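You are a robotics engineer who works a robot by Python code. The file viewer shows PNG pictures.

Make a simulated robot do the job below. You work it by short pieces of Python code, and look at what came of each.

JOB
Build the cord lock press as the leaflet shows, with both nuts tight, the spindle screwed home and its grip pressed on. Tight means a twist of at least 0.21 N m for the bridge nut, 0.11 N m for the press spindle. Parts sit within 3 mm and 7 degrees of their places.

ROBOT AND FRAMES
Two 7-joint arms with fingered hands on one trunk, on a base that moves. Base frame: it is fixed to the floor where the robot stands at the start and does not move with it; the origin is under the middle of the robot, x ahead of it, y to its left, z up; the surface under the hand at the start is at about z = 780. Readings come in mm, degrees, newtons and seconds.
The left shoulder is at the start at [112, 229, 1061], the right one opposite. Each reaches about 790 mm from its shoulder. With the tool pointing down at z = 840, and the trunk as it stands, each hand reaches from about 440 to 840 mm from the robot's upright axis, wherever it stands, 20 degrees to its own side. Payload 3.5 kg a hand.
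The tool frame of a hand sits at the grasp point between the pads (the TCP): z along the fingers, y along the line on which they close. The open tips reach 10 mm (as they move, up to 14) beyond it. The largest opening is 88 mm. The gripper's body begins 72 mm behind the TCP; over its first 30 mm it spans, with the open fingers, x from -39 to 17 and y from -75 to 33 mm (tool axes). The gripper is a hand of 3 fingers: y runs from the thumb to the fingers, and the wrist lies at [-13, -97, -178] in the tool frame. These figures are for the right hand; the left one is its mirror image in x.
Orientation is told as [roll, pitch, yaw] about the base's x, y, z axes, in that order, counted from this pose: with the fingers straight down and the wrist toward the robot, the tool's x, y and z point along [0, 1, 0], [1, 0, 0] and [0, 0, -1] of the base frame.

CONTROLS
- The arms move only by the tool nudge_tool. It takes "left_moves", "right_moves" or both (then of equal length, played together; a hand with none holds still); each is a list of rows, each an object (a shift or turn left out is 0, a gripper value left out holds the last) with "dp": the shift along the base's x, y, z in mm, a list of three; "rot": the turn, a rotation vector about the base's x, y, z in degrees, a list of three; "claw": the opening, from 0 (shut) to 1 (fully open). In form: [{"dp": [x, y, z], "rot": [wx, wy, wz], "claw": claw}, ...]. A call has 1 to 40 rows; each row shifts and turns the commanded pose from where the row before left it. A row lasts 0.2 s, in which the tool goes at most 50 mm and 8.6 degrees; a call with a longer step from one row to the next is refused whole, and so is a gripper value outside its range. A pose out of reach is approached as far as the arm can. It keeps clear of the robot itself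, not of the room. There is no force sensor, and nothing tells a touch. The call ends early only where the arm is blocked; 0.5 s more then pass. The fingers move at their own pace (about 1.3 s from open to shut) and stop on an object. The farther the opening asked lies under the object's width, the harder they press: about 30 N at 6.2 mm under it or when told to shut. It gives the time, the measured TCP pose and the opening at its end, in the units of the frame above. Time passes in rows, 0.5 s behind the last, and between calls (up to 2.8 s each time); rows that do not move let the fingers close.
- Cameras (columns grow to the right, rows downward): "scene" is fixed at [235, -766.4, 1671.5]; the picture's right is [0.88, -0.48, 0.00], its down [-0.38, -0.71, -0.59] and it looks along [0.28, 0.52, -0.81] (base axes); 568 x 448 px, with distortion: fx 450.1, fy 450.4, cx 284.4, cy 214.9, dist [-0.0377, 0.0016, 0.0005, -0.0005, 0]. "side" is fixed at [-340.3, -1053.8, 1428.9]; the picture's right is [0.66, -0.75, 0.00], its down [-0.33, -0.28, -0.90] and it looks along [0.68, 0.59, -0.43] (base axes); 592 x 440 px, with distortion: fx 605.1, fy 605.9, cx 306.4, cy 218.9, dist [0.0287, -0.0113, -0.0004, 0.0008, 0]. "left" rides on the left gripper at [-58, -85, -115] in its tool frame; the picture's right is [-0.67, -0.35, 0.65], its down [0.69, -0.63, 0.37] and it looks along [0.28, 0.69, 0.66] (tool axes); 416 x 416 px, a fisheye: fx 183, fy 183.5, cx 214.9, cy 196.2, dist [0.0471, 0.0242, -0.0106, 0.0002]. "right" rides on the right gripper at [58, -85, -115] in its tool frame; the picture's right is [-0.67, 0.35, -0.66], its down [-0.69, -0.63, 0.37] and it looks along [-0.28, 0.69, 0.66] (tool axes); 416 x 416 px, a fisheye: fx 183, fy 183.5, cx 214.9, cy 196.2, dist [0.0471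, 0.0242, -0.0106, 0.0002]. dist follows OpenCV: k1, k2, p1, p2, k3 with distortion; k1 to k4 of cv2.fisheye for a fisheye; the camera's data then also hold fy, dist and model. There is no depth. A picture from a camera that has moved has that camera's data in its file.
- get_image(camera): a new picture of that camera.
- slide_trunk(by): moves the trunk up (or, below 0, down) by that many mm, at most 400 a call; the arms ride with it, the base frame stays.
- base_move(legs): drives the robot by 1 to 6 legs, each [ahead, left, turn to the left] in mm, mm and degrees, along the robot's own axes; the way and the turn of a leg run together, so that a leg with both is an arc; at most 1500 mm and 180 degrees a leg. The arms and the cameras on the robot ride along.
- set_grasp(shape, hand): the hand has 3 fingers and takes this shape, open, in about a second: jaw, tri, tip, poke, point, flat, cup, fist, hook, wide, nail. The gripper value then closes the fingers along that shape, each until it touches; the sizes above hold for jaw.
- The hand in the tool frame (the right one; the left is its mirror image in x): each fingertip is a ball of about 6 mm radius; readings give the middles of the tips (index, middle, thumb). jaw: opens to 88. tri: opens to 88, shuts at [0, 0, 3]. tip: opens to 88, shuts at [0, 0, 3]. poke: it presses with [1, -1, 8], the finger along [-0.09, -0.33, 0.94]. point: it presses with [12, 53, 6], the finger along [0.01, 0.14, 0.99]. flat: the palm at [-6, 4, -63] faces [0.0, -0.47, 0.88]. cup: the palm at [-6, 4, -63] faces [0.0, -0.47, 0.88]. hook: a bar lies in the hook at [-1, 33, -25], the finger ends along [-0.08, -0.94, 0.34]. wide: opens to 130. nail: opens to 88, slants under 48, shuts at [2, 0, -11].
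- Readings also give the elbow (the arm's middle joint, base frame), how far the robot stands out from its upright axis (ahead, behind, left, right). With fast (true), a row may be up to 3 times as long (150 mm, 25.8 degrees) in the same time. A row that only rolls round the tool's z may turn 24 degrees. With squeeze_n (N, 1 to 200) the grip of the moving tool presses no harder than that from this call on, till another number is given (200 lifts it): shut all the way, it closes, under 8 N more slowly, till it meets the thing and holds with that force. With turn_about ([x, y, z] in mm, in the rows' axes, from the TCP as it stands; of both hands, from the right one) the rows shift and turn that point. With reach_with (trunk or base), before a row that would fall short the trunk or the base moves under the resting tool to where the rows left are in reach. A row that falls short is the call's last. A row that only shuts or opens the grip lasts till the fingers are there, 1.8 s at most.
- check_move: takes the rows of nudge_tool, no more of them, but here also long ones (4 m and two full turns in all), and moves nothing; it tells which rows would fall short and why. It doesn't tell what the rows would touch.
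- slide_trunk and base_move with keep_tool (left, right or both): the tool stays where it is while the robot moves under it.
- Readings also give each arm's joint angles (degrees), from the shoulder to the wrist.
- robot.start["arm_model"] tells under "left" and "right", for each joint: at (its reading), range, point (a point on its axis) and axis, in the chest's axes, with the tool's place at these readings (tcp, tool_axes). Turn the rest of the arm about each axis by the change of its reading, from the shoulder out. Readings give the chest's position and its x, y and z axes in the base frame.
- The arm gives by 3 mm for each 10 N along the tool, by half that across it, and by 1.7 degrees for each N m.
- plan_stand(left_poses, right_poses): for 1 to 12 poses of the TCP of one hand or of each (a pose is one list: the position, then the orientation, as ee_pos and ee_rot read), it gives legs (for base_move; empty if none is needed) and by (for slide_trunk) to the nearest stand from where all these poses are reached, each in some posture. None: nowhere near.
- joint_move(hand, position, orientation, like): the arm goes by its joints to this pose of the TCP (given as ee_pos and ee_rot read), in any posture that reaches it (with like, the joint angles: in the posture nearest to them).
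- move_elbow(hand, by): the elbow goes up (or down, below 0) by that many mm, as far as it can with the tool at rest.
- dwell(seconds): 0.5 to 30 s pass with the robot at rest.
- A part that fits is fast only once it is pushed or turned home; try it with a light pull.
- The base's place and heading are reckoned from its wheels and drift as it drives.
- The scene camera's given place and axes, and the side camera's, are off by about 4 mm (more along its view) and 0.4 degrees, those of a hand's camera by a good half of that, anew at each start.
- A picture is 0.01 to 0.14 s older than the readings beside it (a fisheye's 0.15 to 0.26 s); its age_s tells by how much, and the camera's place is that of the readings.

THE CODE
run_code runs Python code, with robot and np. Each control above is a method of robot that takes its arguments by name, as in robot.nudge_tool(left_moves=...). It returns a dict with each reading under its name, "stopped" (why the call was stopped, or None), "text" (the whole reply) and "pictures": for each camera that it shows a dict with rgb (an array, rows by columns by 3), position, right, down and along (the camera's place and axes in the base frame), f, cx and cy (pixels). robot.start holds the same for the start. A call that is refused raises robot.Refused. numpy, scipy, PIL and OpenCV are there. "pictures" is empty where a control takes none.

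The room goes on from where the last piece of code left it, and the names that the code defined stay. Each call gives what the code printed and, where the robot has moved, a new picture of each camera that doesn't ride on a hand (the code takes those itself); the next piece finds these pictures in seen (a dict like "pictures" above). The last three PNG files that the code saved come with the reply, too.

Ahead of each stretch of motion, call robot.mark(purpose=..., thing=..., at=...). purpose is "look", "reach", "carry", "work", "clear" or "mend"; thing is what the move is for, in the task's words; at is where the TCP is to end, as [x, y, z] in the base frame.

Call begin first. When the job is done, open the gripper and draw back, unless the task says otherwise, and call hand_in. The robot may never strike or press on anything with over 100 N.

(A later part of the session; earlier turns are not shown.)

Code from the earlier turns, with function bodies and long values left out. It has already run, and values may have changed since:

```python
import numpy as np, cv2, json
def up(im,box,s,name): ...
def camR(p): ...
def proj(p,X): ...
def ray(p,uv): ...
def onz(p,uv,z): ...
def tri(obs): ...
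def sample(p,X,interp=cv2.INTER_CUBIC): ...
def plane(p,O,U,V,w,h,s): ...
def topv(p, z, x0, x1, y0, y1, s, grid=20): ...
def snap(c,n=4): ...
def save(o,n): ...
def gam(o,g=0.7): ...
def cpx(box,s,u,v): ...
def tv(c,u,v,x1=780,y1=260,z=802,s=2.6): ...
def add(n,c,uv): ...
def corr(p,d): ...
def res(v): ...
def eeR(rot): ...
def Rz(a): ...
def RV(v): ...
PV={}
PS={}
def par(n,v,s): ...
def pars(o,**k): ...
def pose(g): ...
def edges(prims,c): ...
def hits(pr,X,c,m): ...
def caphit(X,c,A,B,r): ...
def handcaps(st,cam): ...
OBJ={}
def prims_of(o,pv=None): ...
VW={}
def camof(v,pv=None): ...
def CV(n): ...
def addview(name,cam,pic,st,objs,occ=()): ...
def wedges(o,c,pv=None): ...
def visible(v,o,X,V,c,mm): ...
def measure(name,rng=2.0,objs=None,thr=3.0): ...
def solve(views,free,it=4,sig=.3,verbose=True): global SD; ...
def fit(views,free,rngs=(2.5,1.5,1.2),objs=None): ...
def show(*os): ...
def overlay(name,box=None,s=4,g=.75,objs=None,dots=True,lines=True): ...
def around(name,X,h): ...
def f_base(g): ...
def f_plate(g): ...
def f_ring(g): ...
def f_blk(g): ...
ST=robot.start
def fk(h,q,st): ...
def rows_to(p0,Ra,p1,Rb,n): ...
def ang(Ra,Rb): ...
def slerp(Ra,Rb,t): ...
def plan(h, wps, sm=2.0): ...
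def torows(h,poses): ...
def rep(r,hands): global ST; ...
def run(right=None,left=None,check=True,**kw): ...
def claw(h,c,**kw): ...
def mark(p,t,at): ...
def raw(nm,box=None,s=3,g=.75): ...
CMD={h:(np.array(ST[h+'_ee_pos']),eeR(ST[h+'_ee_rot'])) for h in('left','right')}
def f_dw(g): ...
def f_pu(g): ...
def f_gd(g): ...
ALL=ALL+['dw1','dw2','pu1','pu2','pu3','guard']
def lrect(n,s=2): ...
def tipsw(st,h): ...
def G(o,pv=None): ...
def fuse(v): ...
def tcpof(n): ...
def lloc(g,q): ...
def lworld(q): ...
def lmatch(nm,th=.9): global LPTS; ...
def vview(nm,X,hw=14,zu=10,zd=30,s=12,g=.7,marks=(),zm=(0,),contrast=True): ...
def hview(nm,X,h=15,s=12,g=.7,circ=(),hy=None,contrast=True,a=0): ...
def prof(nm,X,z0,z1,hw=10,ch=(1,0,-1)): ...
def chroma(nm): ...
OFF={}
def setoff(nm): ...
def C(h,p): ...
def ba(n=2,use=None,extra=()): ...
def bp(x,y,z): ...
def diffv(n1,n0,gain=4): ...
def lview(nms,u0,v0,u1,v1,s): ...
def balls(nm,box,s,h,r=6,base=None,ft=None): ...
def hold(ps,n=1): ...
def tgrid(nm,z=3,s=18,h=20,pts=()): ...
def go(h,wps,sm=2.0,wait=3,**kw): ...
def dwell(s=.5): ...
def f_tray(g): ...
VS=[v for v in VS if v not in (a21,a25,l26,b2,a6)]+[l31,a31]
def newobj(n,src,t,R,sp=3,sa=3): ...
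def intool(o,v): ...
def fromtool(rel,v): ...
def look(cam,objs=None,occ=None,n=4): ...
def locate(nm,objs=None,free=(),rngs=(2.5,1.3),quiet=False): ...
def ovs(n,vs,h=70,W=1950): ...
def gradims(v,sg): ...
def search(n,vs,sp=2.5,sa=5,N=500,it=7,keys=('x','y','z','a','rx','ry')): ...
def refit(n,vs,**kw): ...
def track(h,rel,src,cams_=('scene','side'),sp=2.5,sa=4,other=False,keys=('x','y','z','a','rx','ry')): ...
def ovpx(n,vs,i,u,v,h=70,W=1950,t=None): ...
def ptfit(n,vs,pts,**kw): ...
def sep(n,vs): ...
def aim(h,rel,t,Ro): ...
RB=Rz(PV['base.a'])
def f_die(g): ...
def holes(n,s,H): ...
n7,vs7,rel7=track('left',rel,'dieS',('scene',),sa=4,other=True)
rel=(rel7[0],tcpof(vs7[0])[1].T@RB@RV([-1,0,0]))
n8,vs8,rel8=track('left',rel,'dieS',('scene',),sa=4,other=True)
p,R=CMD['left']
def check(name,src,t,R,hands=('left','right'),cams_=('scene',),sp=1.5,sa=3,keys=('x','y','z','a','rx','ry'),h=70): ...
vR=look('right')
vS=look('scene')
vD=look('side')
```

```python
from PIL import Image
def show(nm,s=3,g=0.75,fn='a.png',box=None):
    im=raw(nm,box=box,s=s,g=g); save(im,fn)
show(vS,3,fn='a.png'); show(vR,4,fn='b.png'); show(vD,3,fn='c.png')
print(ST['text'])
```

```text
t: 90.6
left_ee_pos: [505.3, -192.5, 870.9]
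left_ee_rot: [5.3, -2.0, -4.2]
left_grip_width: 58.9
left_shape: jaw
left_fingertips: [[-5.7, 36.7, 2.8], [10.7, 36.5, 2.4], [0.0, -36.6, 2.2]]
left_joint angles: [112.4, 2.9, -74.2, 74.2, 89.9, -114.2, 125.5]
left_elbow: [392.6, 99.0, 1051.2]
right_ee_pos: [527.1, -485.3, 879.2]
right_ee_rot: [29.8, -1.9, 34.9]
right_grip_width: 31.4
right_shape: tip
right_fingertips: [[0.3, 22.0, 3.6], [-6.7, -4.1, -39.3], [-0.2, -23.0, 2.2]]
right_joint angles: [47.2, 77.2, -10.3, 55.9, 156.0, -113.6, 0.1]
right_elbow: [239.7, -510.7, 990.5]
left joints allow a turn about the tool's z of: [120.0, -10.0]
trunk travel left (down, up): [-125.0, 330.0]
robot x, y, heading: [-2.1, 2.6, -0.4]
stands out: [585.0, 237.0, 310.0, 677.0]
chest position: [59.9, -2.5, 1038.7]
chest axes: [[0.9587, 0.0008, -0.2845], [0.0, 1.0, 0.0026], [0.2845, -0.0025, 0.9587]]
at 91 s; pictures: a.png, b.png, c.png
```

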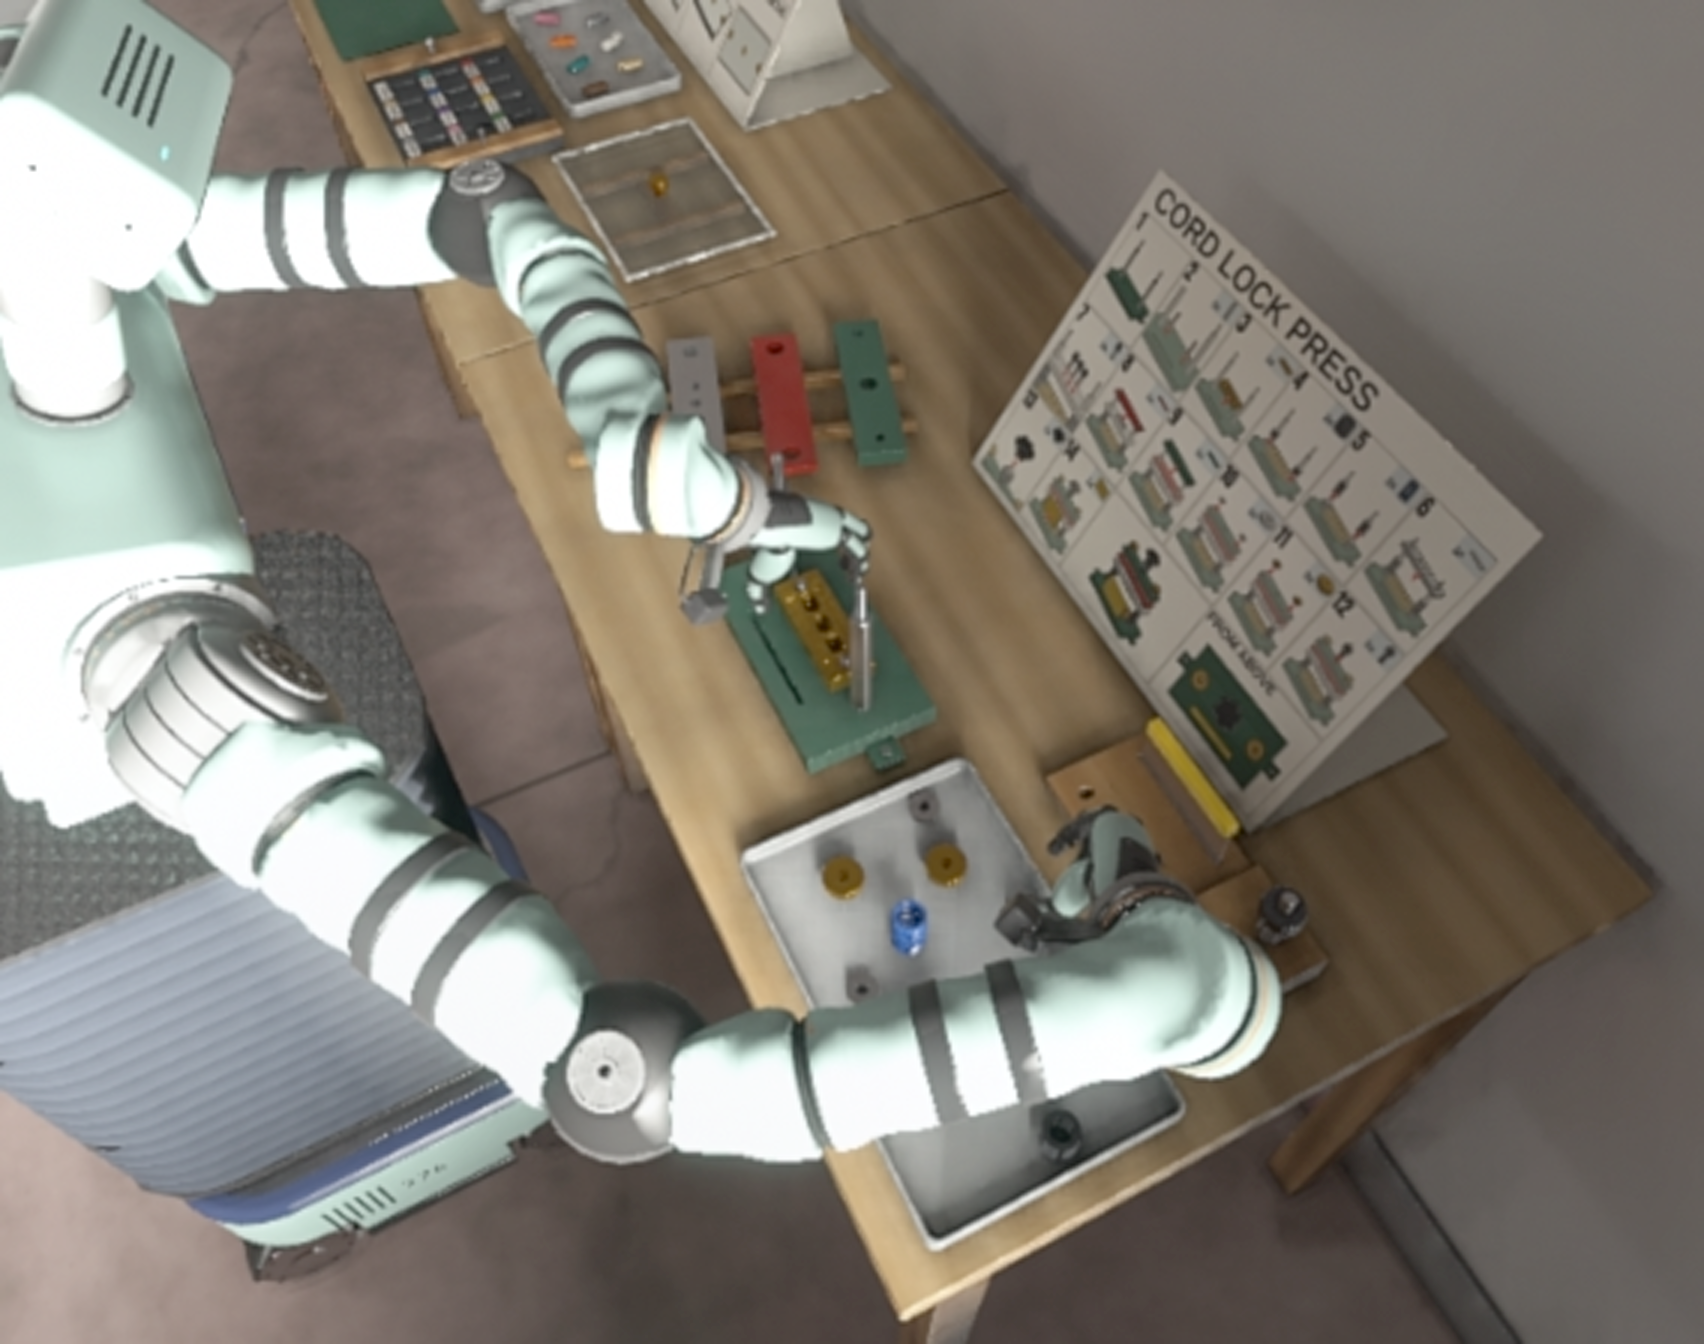

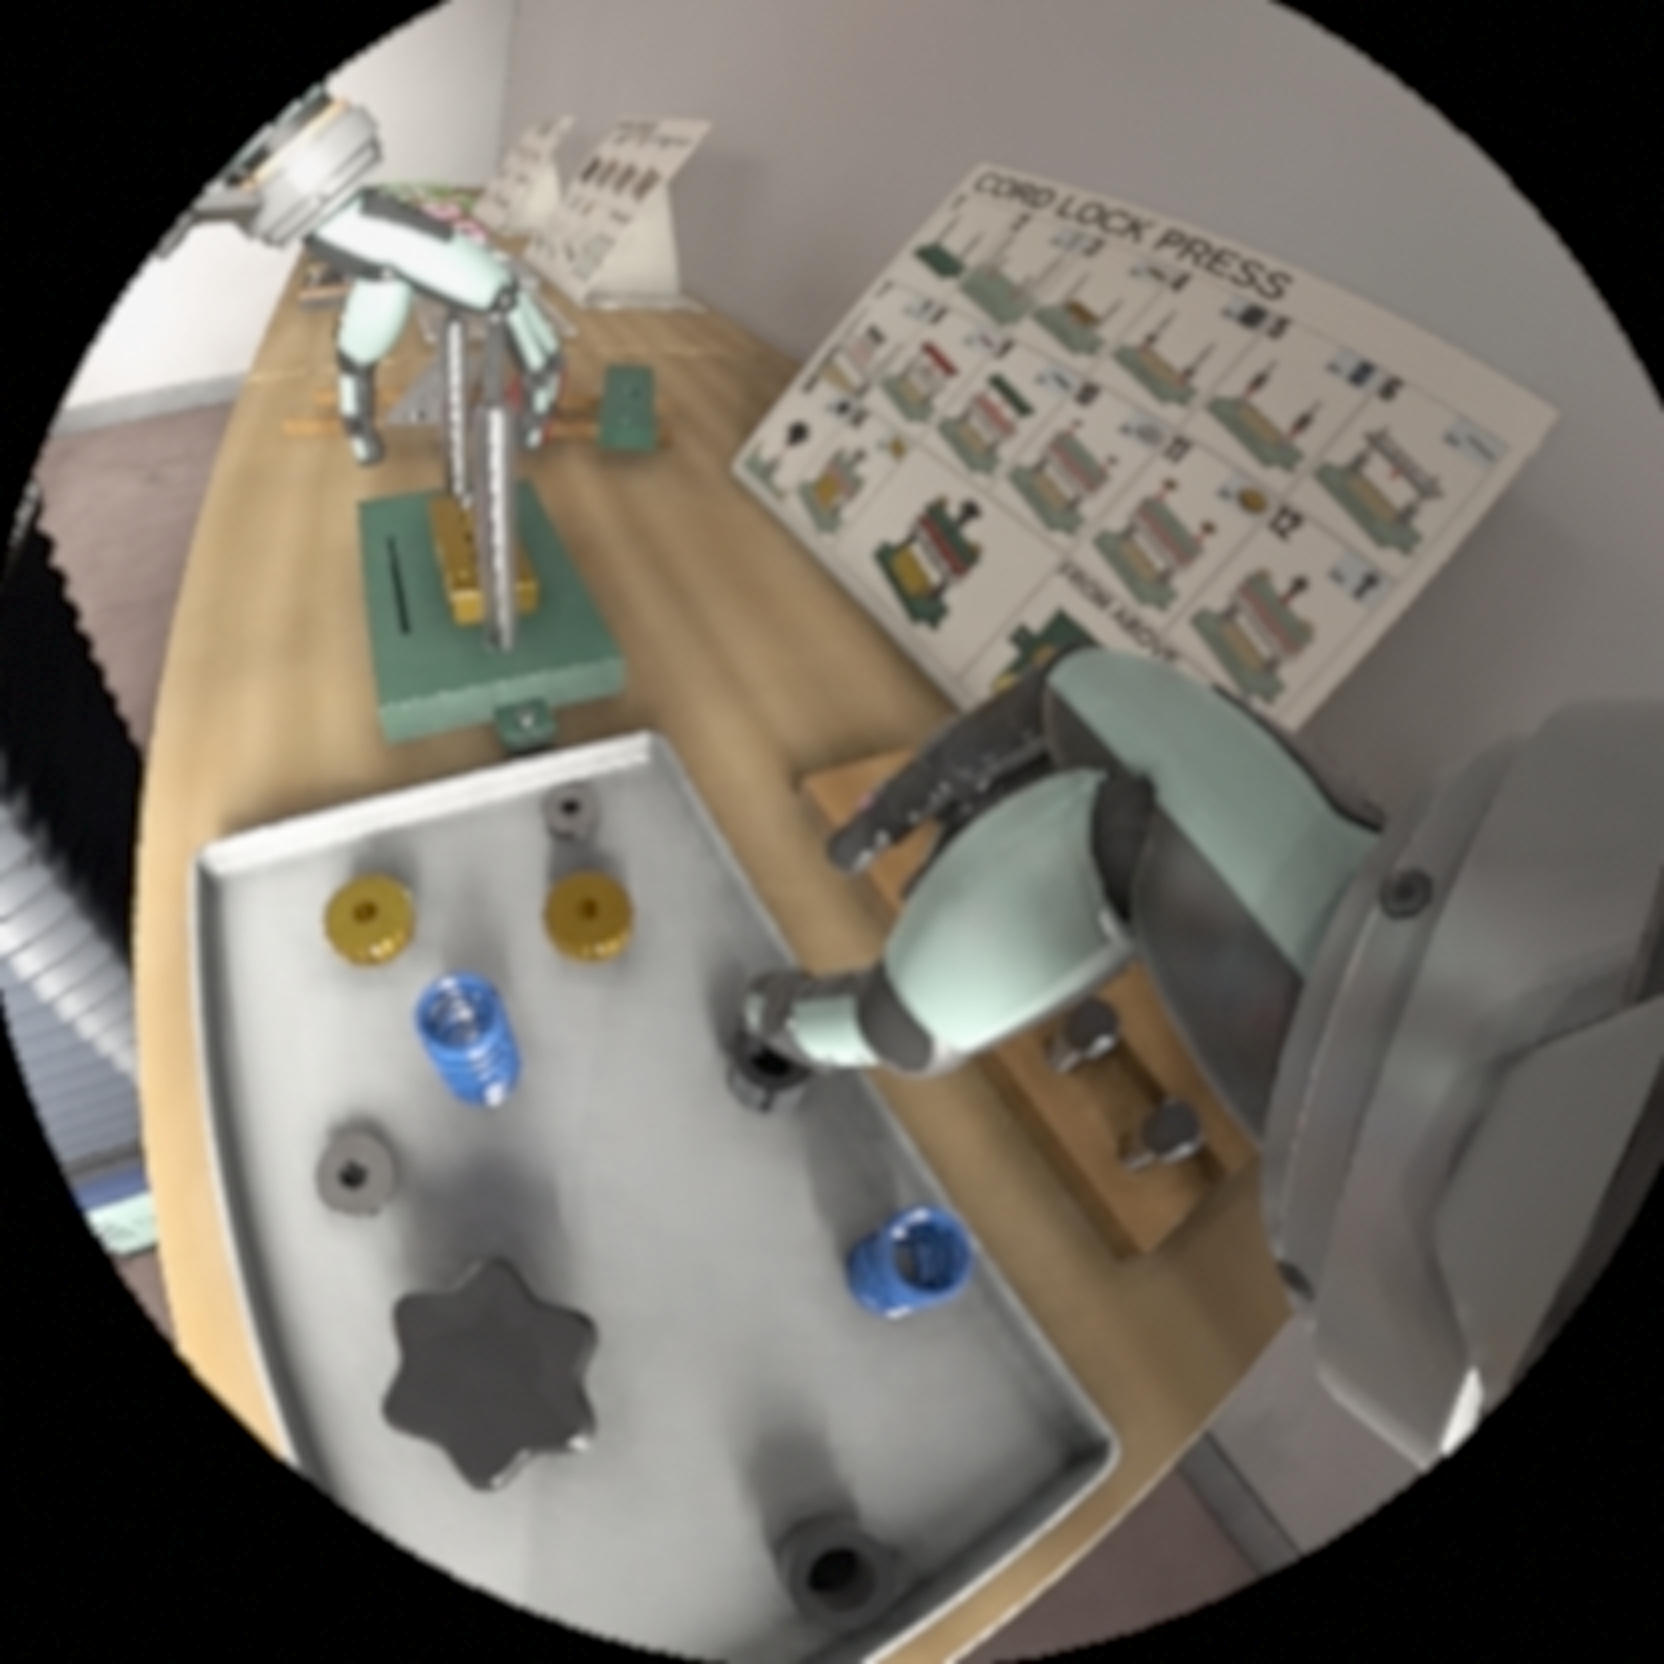

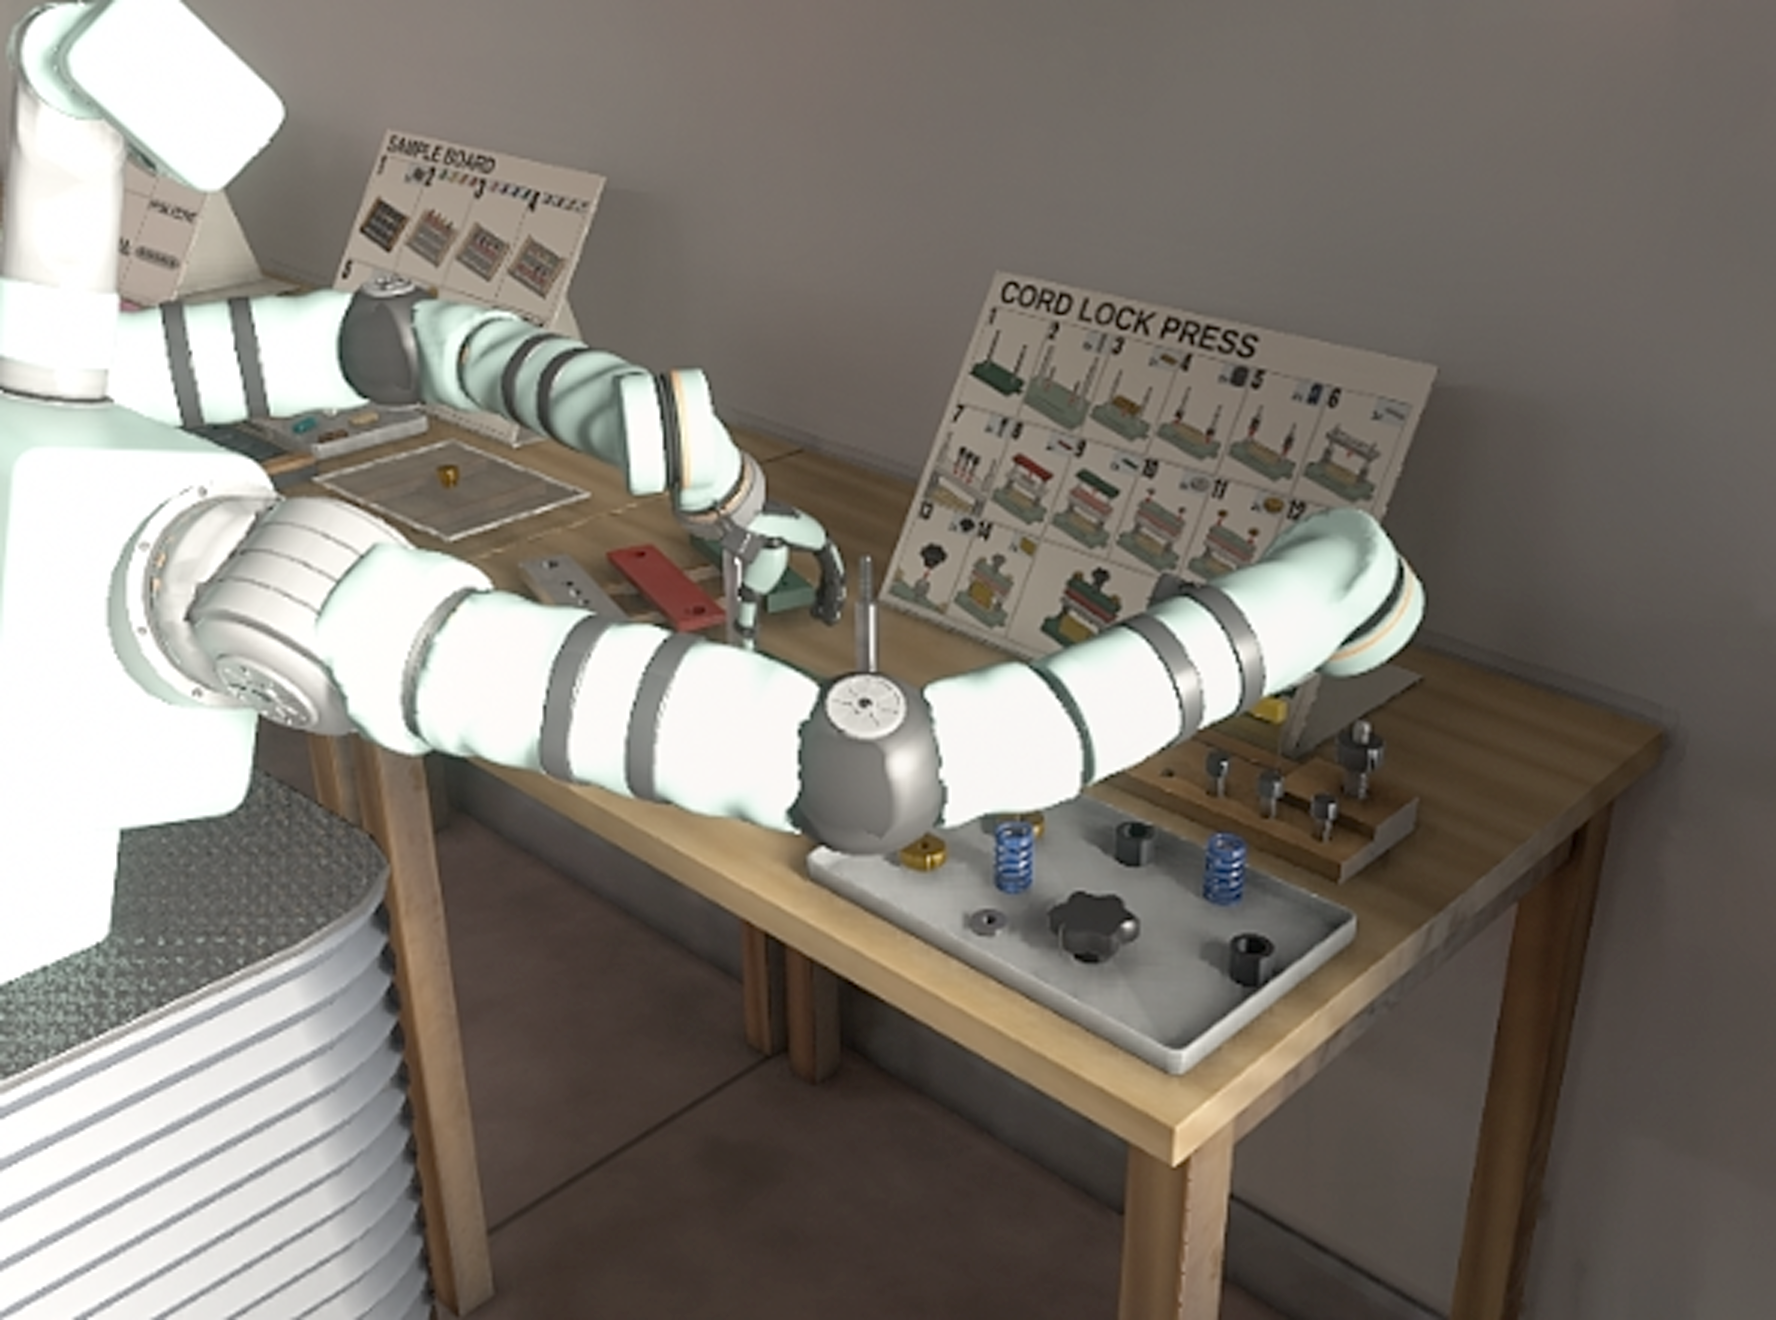

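```python
np.set_printoptions(precision=2,suppress=True)
r=locate(vR); print(tcpof(vR), OFF['right'][0])
vL=look('left'); r=locate(vL); print(tcpof(vL), OFF['left'][0])
save(overlay(vR,s=4),'a.png'); save(overlay(vL,s=4),'b.png')
print({k:round(float(v),2) for k,v in PV.items() if k.startswith('S_') or k.startswith('base')})
```

```text
{'right125': (712, 0.24)}
right125 res [-1.12  1.94  0.31  0.02  0.01  0.04] true [ 527.36 -483.64  879.86] off [-2.64  1.36 -0.14] [-0.11  0.02 -0.14]
(array([ 527.36, -483.64,  879.86]), array([[-0.51,  0.82, -0.26],
       [ 0.7 ,  0.57,  0.43],
       [ 0.5 ,  0.03, -0.87]])) [-2.64  1.36 -0.14]
{'left128': (574, 0.2)}
left128 res [ 0.06  0.58  0.84 -0.11  0.08 -0.02] true [ 505.52 -192.18  871.62] off [-0.91  2.25  2.87] [ 0.1   0.15 -0.25]
(array([ 505.52, -192.18,  871.62]), array([[ 0.07,  1.  ,  0.04],
       [ 0.99, -0.07,  0.09],
       [ 0.09,  0.03, -1.  ]])) [-0.91  2.25  2.87]
{'base.x': 515.59, 'base.y': -192.37, 'base.z': 803.88, 'base.a': -2.23, 'S_base.sp': 139.02, 'S_base.w0': 59.99, 'S_base.w1': 49.82, 'S_base.L': 199.26, 'S_base.H': 20.01, 'S_base.r': 7.96, 'S_base.hs': 108.0, 'S_base.rs': 3.27, 'S_base.ht': 142.13, 'S_base.dp': 83.57, 'S_base.rh': 4.56, 'S_die.W': 39.81, 'S_die.L': 103.39, 'S_die.H': 15.52, 'S_die.sp': 84.61, 'S_die.r': 4.41, 'S_die.rc': 6.31, 'S_die.pp': 21.58, 'S_grey.W': 44.5, 'S_grey.L': 175.74, 'S_grey.H': 14.15, 'S_grey.sp': 139.68, 'S_grey.r': 8.16, 'S_grey.rc': 4.65, 'S_grey.pp': 22.34, 'S_red.W': 43.79, 'S_red.L': 174.77, 'S_red.H': 7.87, 'S_red.sp': 140.54, 'S_red.r': 7.88, 'S_bridge.W': 43.49, 'S_bridge.L': 174.38, 'S_bridge.H': 15.66, 'S_bridge.sp': 140.72, 'S_bridge.r': 3.88, 'S_bridge.rc': 7.43, 'S_nut.r': 14.95, 'S_nut.H': 9.26, 'S_nut.ri': 3.92, 'S_sl.r': 12.75, 'S_sl.H': 19.91, 'S_sl.ri':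 7.85, 'S_sp.r': 12.0, 'S_sp.H': 40.0, 'S_sp.ri': 8.0, 'S_sp.ns': 8.0, 'S_w.r': 11.96, 'S_w.H': 4.3, 'S_w.ri': 3.89, 'S_w.ns': 0.0, 'S_blk.W': 92.0, 'S_blk.L': 211.0, 'S_blk.H': 15.0, 'S_dw.r': 3.0, 'S_dw.H': 19.0, 'S_pu.r': 7.17, 'S_pu.H': 11.69, 'S_pu.rs': 4.14, 'S_pu.Ls': 27.0, 'S_gd.W': 10.48, 'S_gd.L': 99.75, 'S_gd.H': 12.04, 'S_leaf.su': -0.7, 'S_leaf.sv': 0.63, 'S_leaf.sk': -0.25, 'S_leaf.pu': -0.41, 'S_leaf.pv': -0.22}
at 91 s; pictures: a.png, b.png
```

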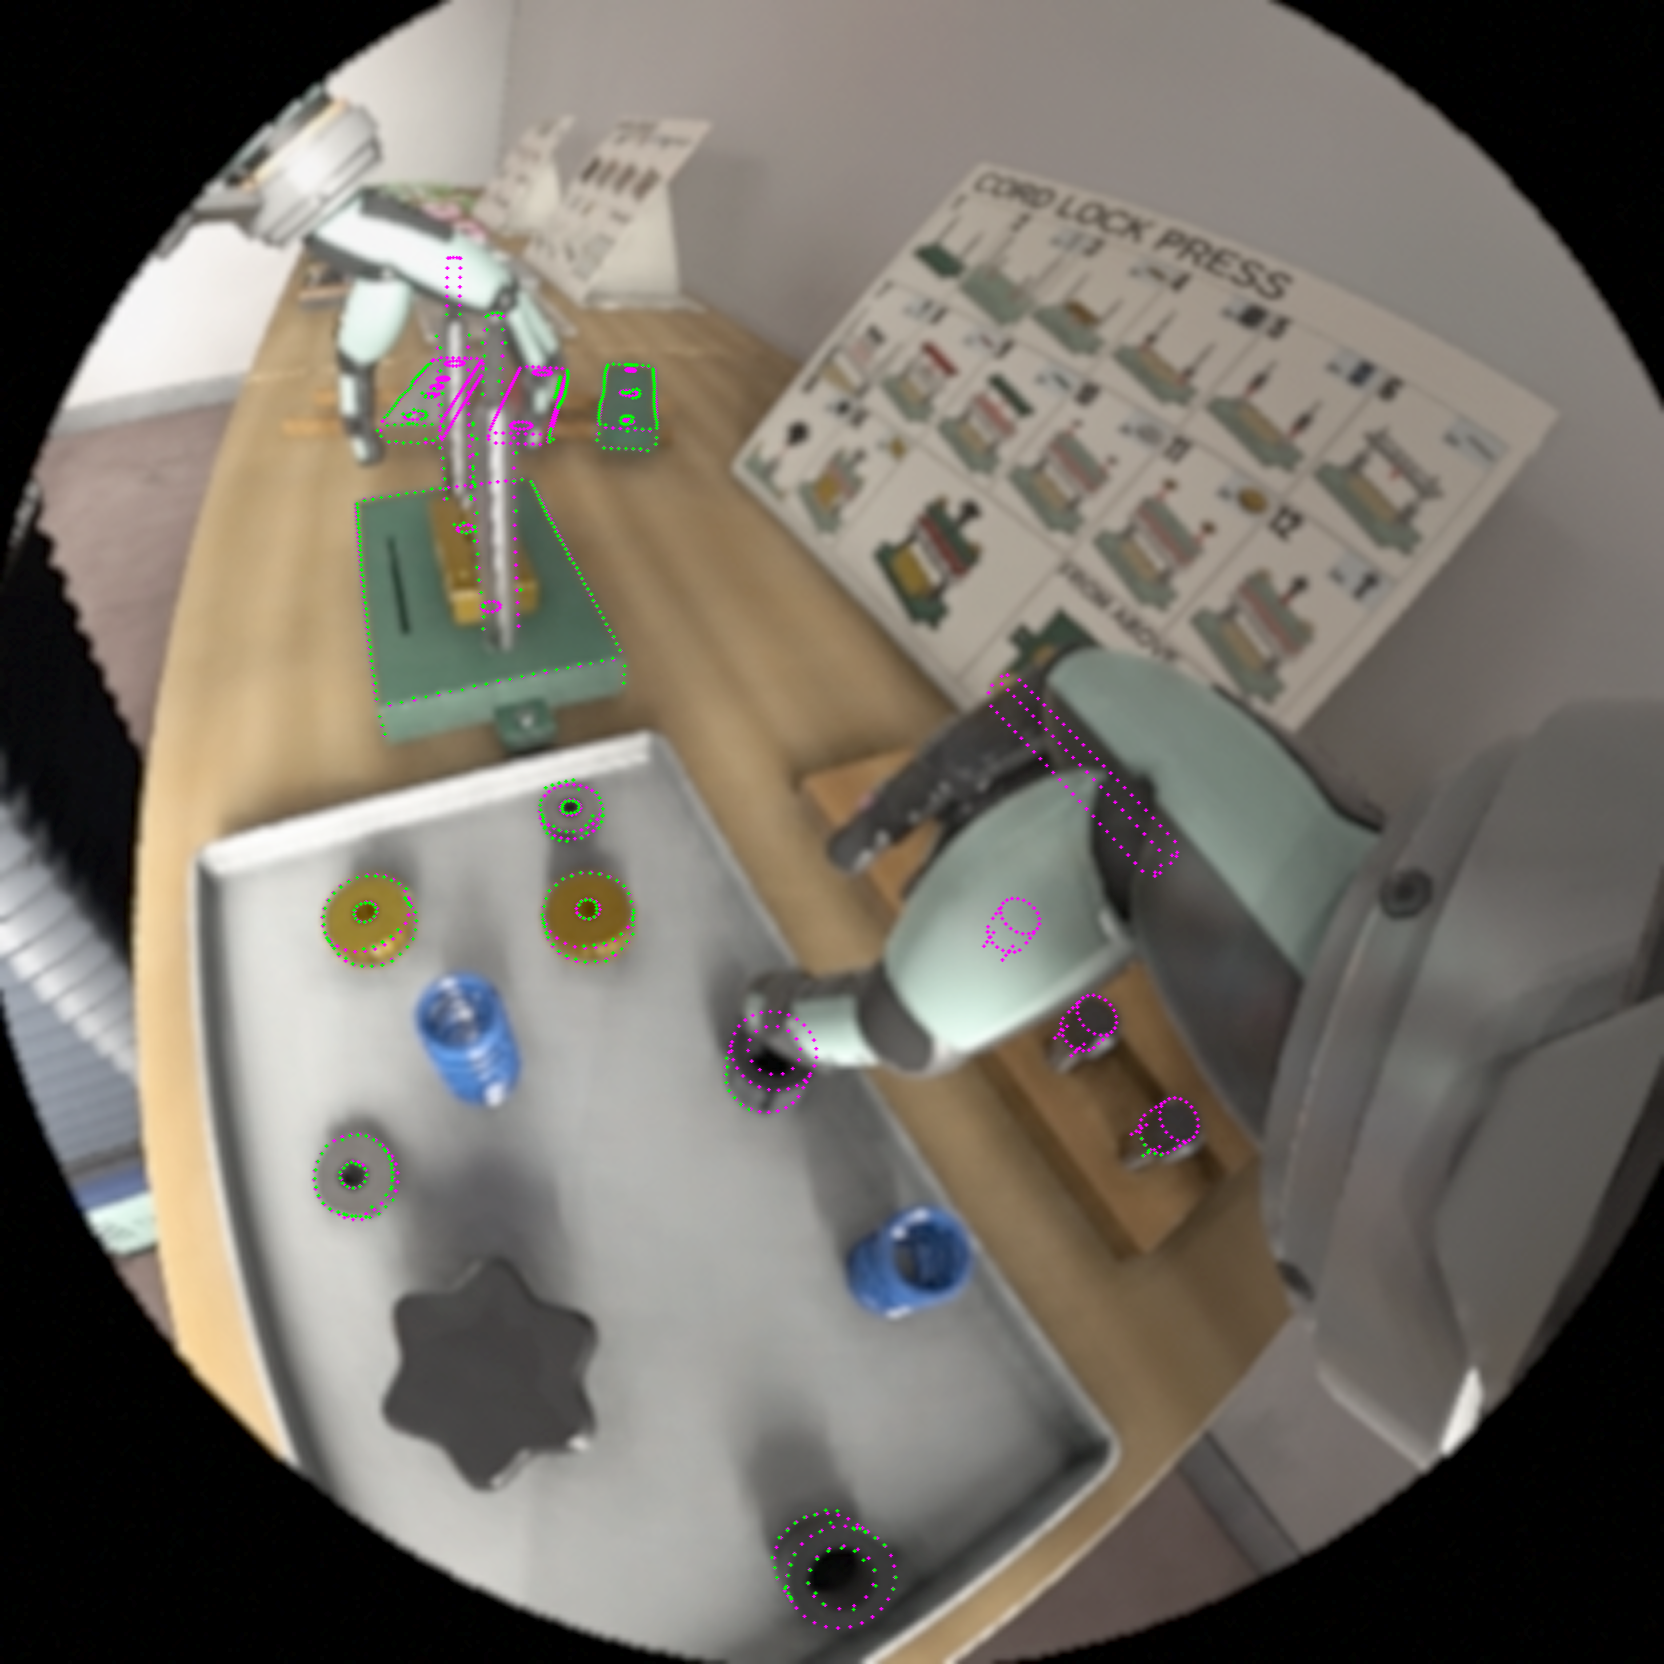

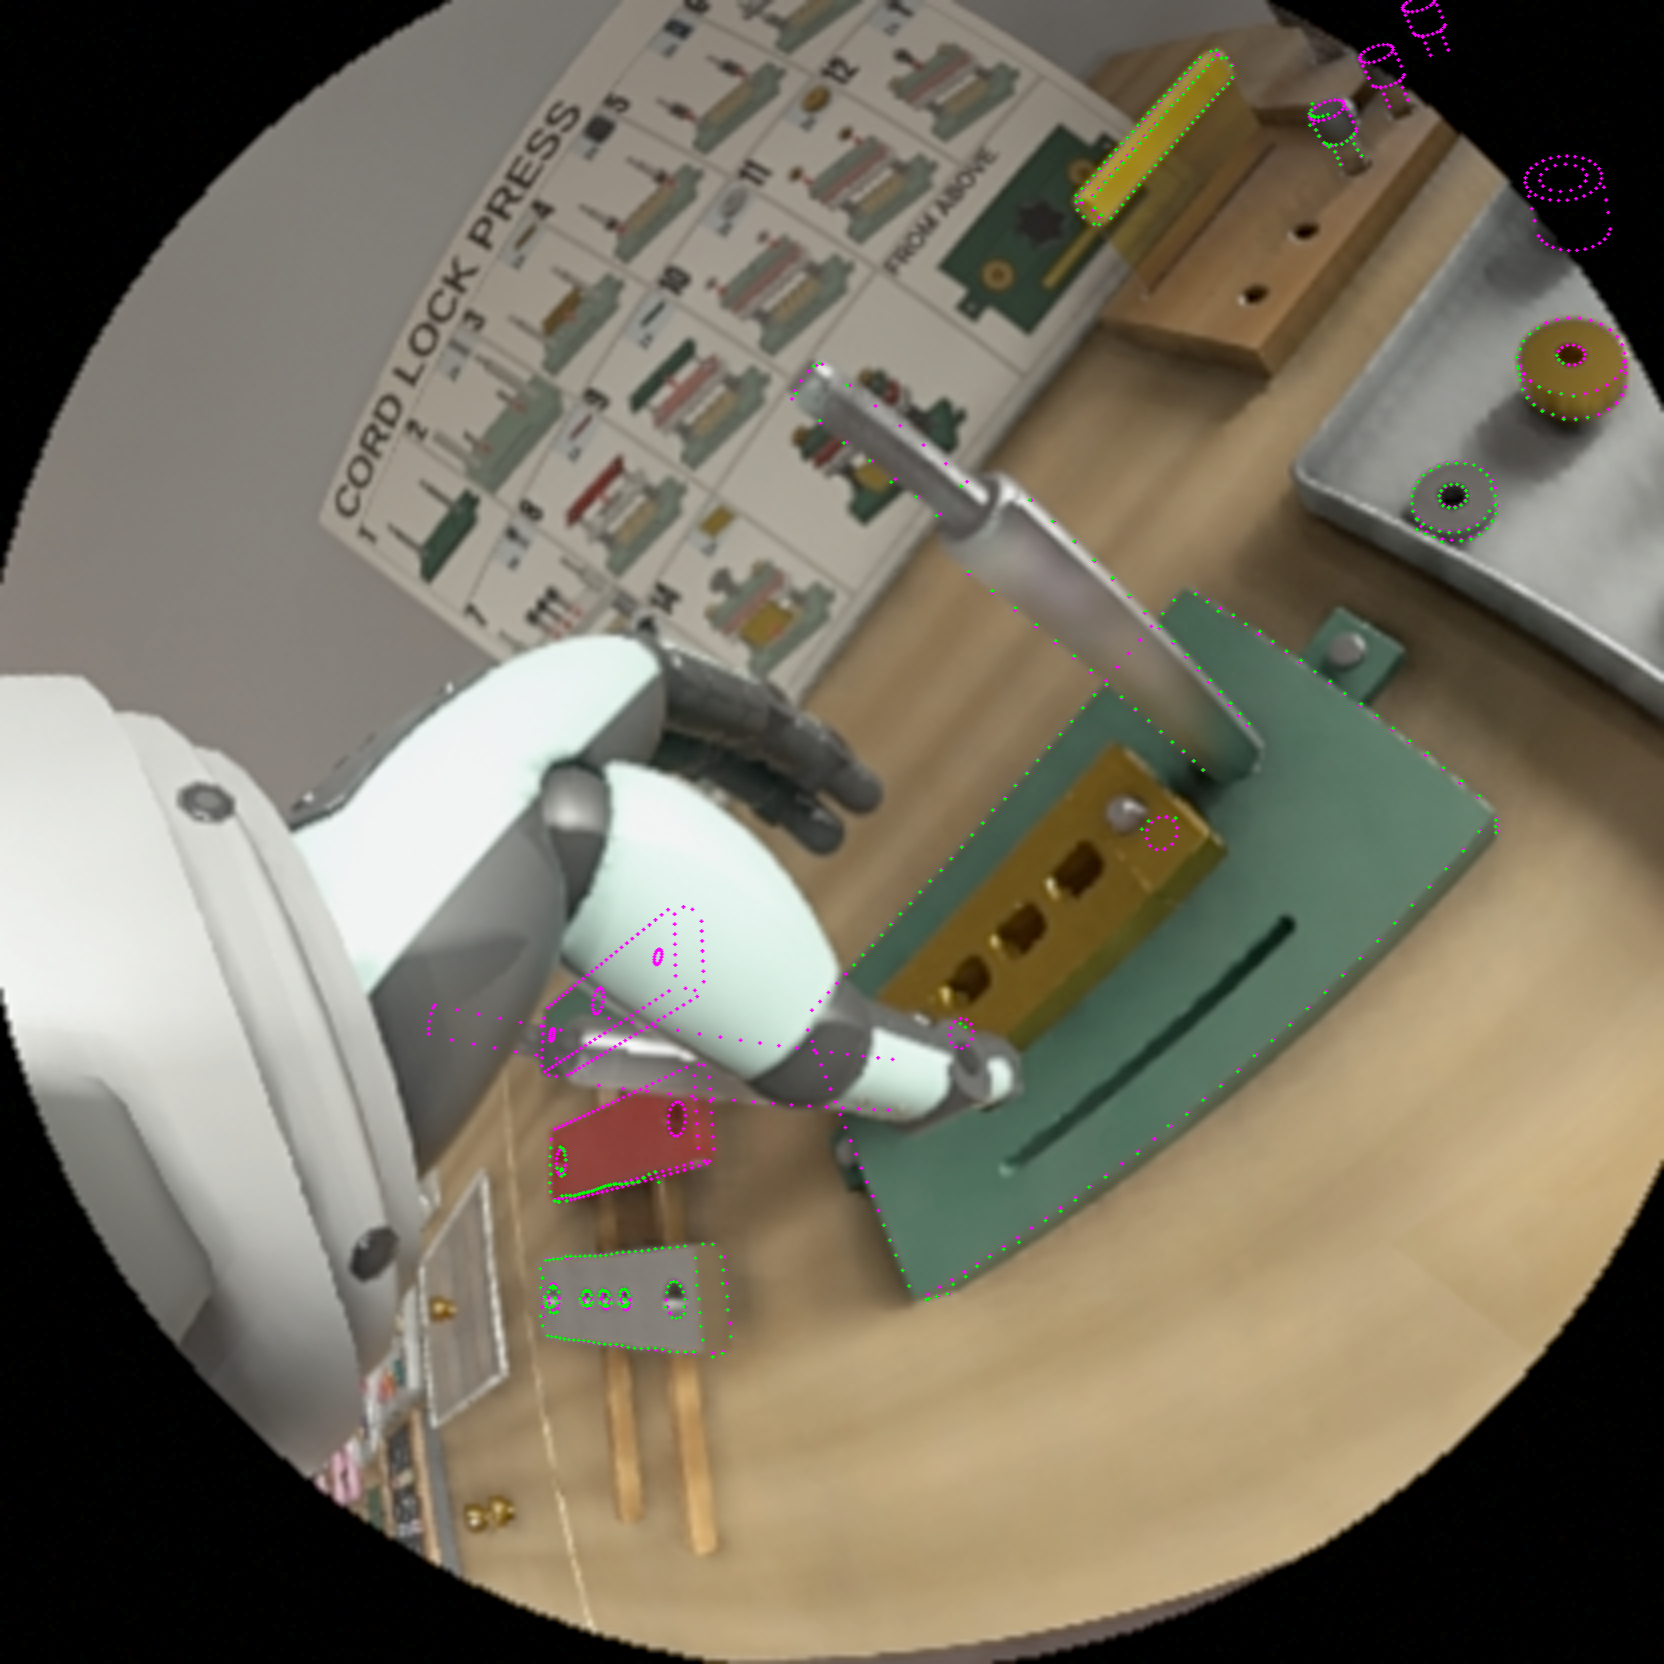

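```python
im=topv(CV(vR),801,440,570,-650,-430,7,grid=10); save(im,'a.png')
im=topv(CV(vS),801,440,570,-650,-430,7,grid=10); save(im,'b.png')
print(VS if len(VS)<60 else len(VS)); print(len(ALL))
```

```text
['scene0', 'side0', 'left0', 'right0', 'right1', 'left2', 'right5', 'right8', 'right47', 'right65', 'right74', 'right82', 'right86', 'left89', 'left94', 'right95']
20
at 91 s; pictures: a.png, b.png
```

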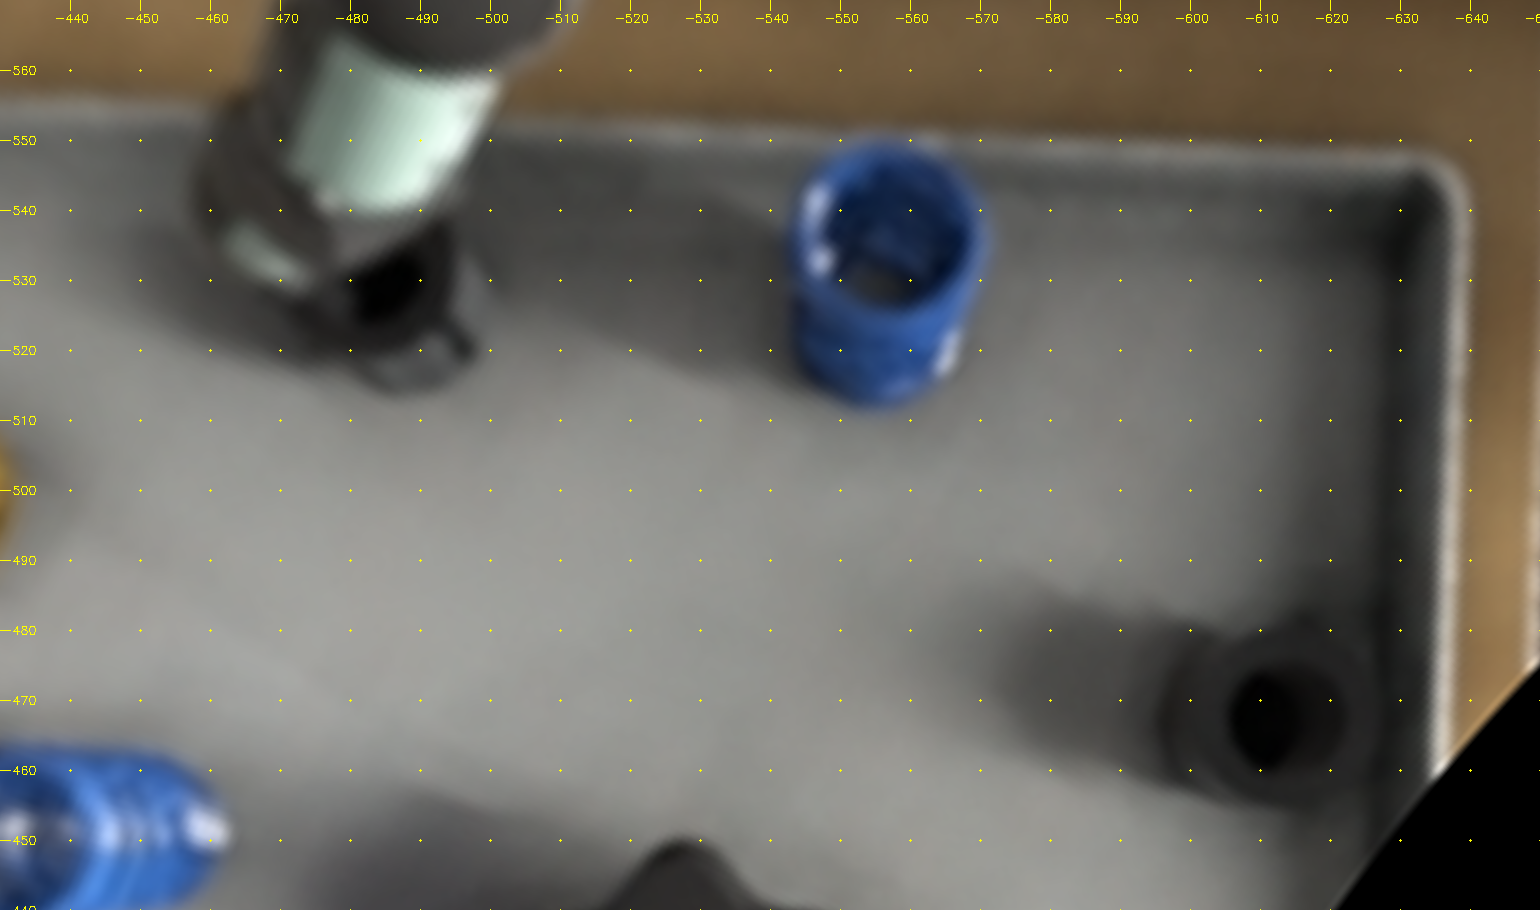

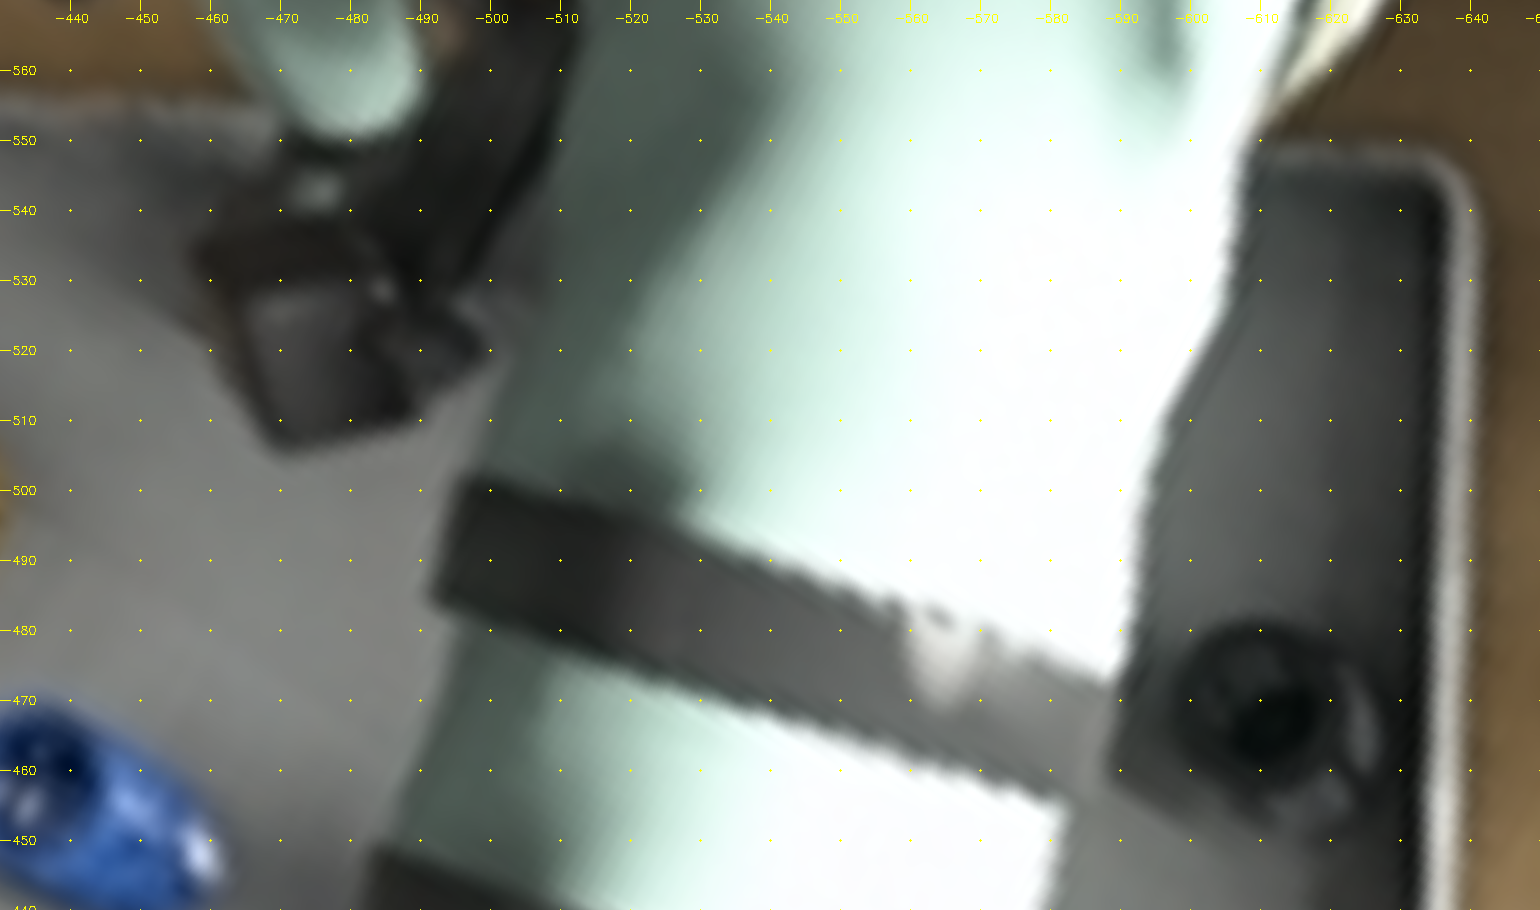

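```python
PC=np.array([0.6,-0.5,2.9])   # pinch centre in tool (right, tip)
def tcp_for(pc_world,R,pc=PC): return np.array(pc_world,float)-R@pc
g=G('sl1'); S1=np.array([g['x'],g['y'],g['z']])
Rs1=CMD['right'][1].copy()
tgt=tcp_for(S1+[0,0,-4.5],Rs1); print(tgt)
pr=plan('right',[(C('right',tgt+[0,0,25]),Rs1,14,0.33),(C('right',tgt),Rs1,6,0.32)],sm=2)
RLw=Rz(-35)@eeR([0,0,0])
pl=plan('left',[(np.array([500,-194,955.]),None,25,0.68),(np.array([478,-150,972.]),Rz(-10)@eeR([0,0,0]),30,0.68),(np.array([470,30,935.]),RLw,35,0.68)],sm=2)
print(len(pr),len(pl))
for p in pl: print(p[0],end=' ')
```

```text
[ 531.34 -485.02  804.88]
10 13
[ 505.94 -194.4   875.21] [ 504.71 -194.32  891.81] [ 502.95 -194.2   915.45] [ 500.58 -192.7   938.49] [ 494.31 -182.12  956.1 ] [ 484.81 -160.48  965.91] [ 478.13 -131.83  967.05] [475.77 -99.76 961.67] [474.31 -66.95 954.93] [472.85 -34.15 948.19] [471.41  -1.67 941.51] [470.39  21.13 936.82] [470.  30. 935.]
at 91 s; pictures: none, as the robot has not moved
```

```python
pl=plan('left',[(np.array([500,-194,958.]),None,25,0.68),(np.array([476,-150,976.]),Rz(-10)@eeR([0,0,0]),30,0.68),(np.array([470,30,935.]),RLw,35,0.68)],sm=2)
n=max(len(pl),len(pr))+3
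pr2=pr+hold(pr,n-len(pr)) if len(hold(pr,1))==1 else None
print(len(hold(pr,1)))
```

```text
11
at 91 s; pictures: none, as the robot has not moved
```

```python
def both(pr,pl,wait=3,delay_r=0,delay_l=0,**kw):
    pr=list(pr); pl=list(pl)
    if delay_r: pr=[[CMD['right'][0].copy(),CMD['right'][1].copy(),None]]*delay_r+pr
    if delay_l: pl=[[CMD['left'][0].copy(),CMD['left'][1].copy(),None]]*delay_l+pl
    n=max(len(pr),len(pl))+wait
    return run(right=hold(pr,n-len(pr)),left=hold(pl,n-len(pl)),**kw)
print(pr[0],pl[0])
mark('reach','first sleeve',tgt)
r=both(pr,pl)
vR=look('right'); locate(vR)
vL=look('left'); locate(vL)
print('want',tgt)
save(overlay(vR,s=4),'a.png'); save(overlay(vL,s=4),'b.png')
```

```text
[array([ 530.3 , -485.1 ,  876.28]), array([[-0.51,  0.82, -0.26],
       [ 0.7 ,  0.57,  0.43],
       [ 0.5 ,  0.03, -0.87]]), 0.33] [array([ 505.95, -194.4 ,  875.36]), array([[ 0.07,  1.  ,  0.04],
       [ 0.99, -0.07,  0.08],
       [ 0.09,  0.03, -1.  ]]), 0.68]
t 94.6 right [533.1, -486.0, 806.7] [30.0, -2.0, 35.0] err [-0.88  0.38  1.68] [ 0.  0. -0.] w 27.6 [[0.0, 19.5, 3.1], [-6.7, -4.1, -39.3], [0.1, -21.2, 2.8]]
t 94.6 left [469.7, 30.8, 938.3] [0.1, -0.1, -35.0] err [-0.3  0.8  3.3] [ 0.02 -0.14  0.  ] w 58.9 [[-5.7, 36.7, 2.8], [10.7, 36.5, 2.4], [0.0, -36.6, 2.2]]
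{'right129': (779, 0.24)}
right129 res [-0.8   1.45 -0.78 -0.04  0.02 -0.04] true [ 532.27 -483.82  806.1 ] off [-1.71  2.56  1.09] [ 0.01  0.05 -0.06]
{'left130': (801, 0.19)}
left130 res [-0.09  0.5   0.45  0.12  0.04  0.1 ] true [469.13  31.61 938.66] off [-0.87  1.61  3.66] [ 0.13 -0.08  0.06]
want [ 531.34 -485.02  804.88]
at 95 s; pictures: scene, side, a.png, b.png
```

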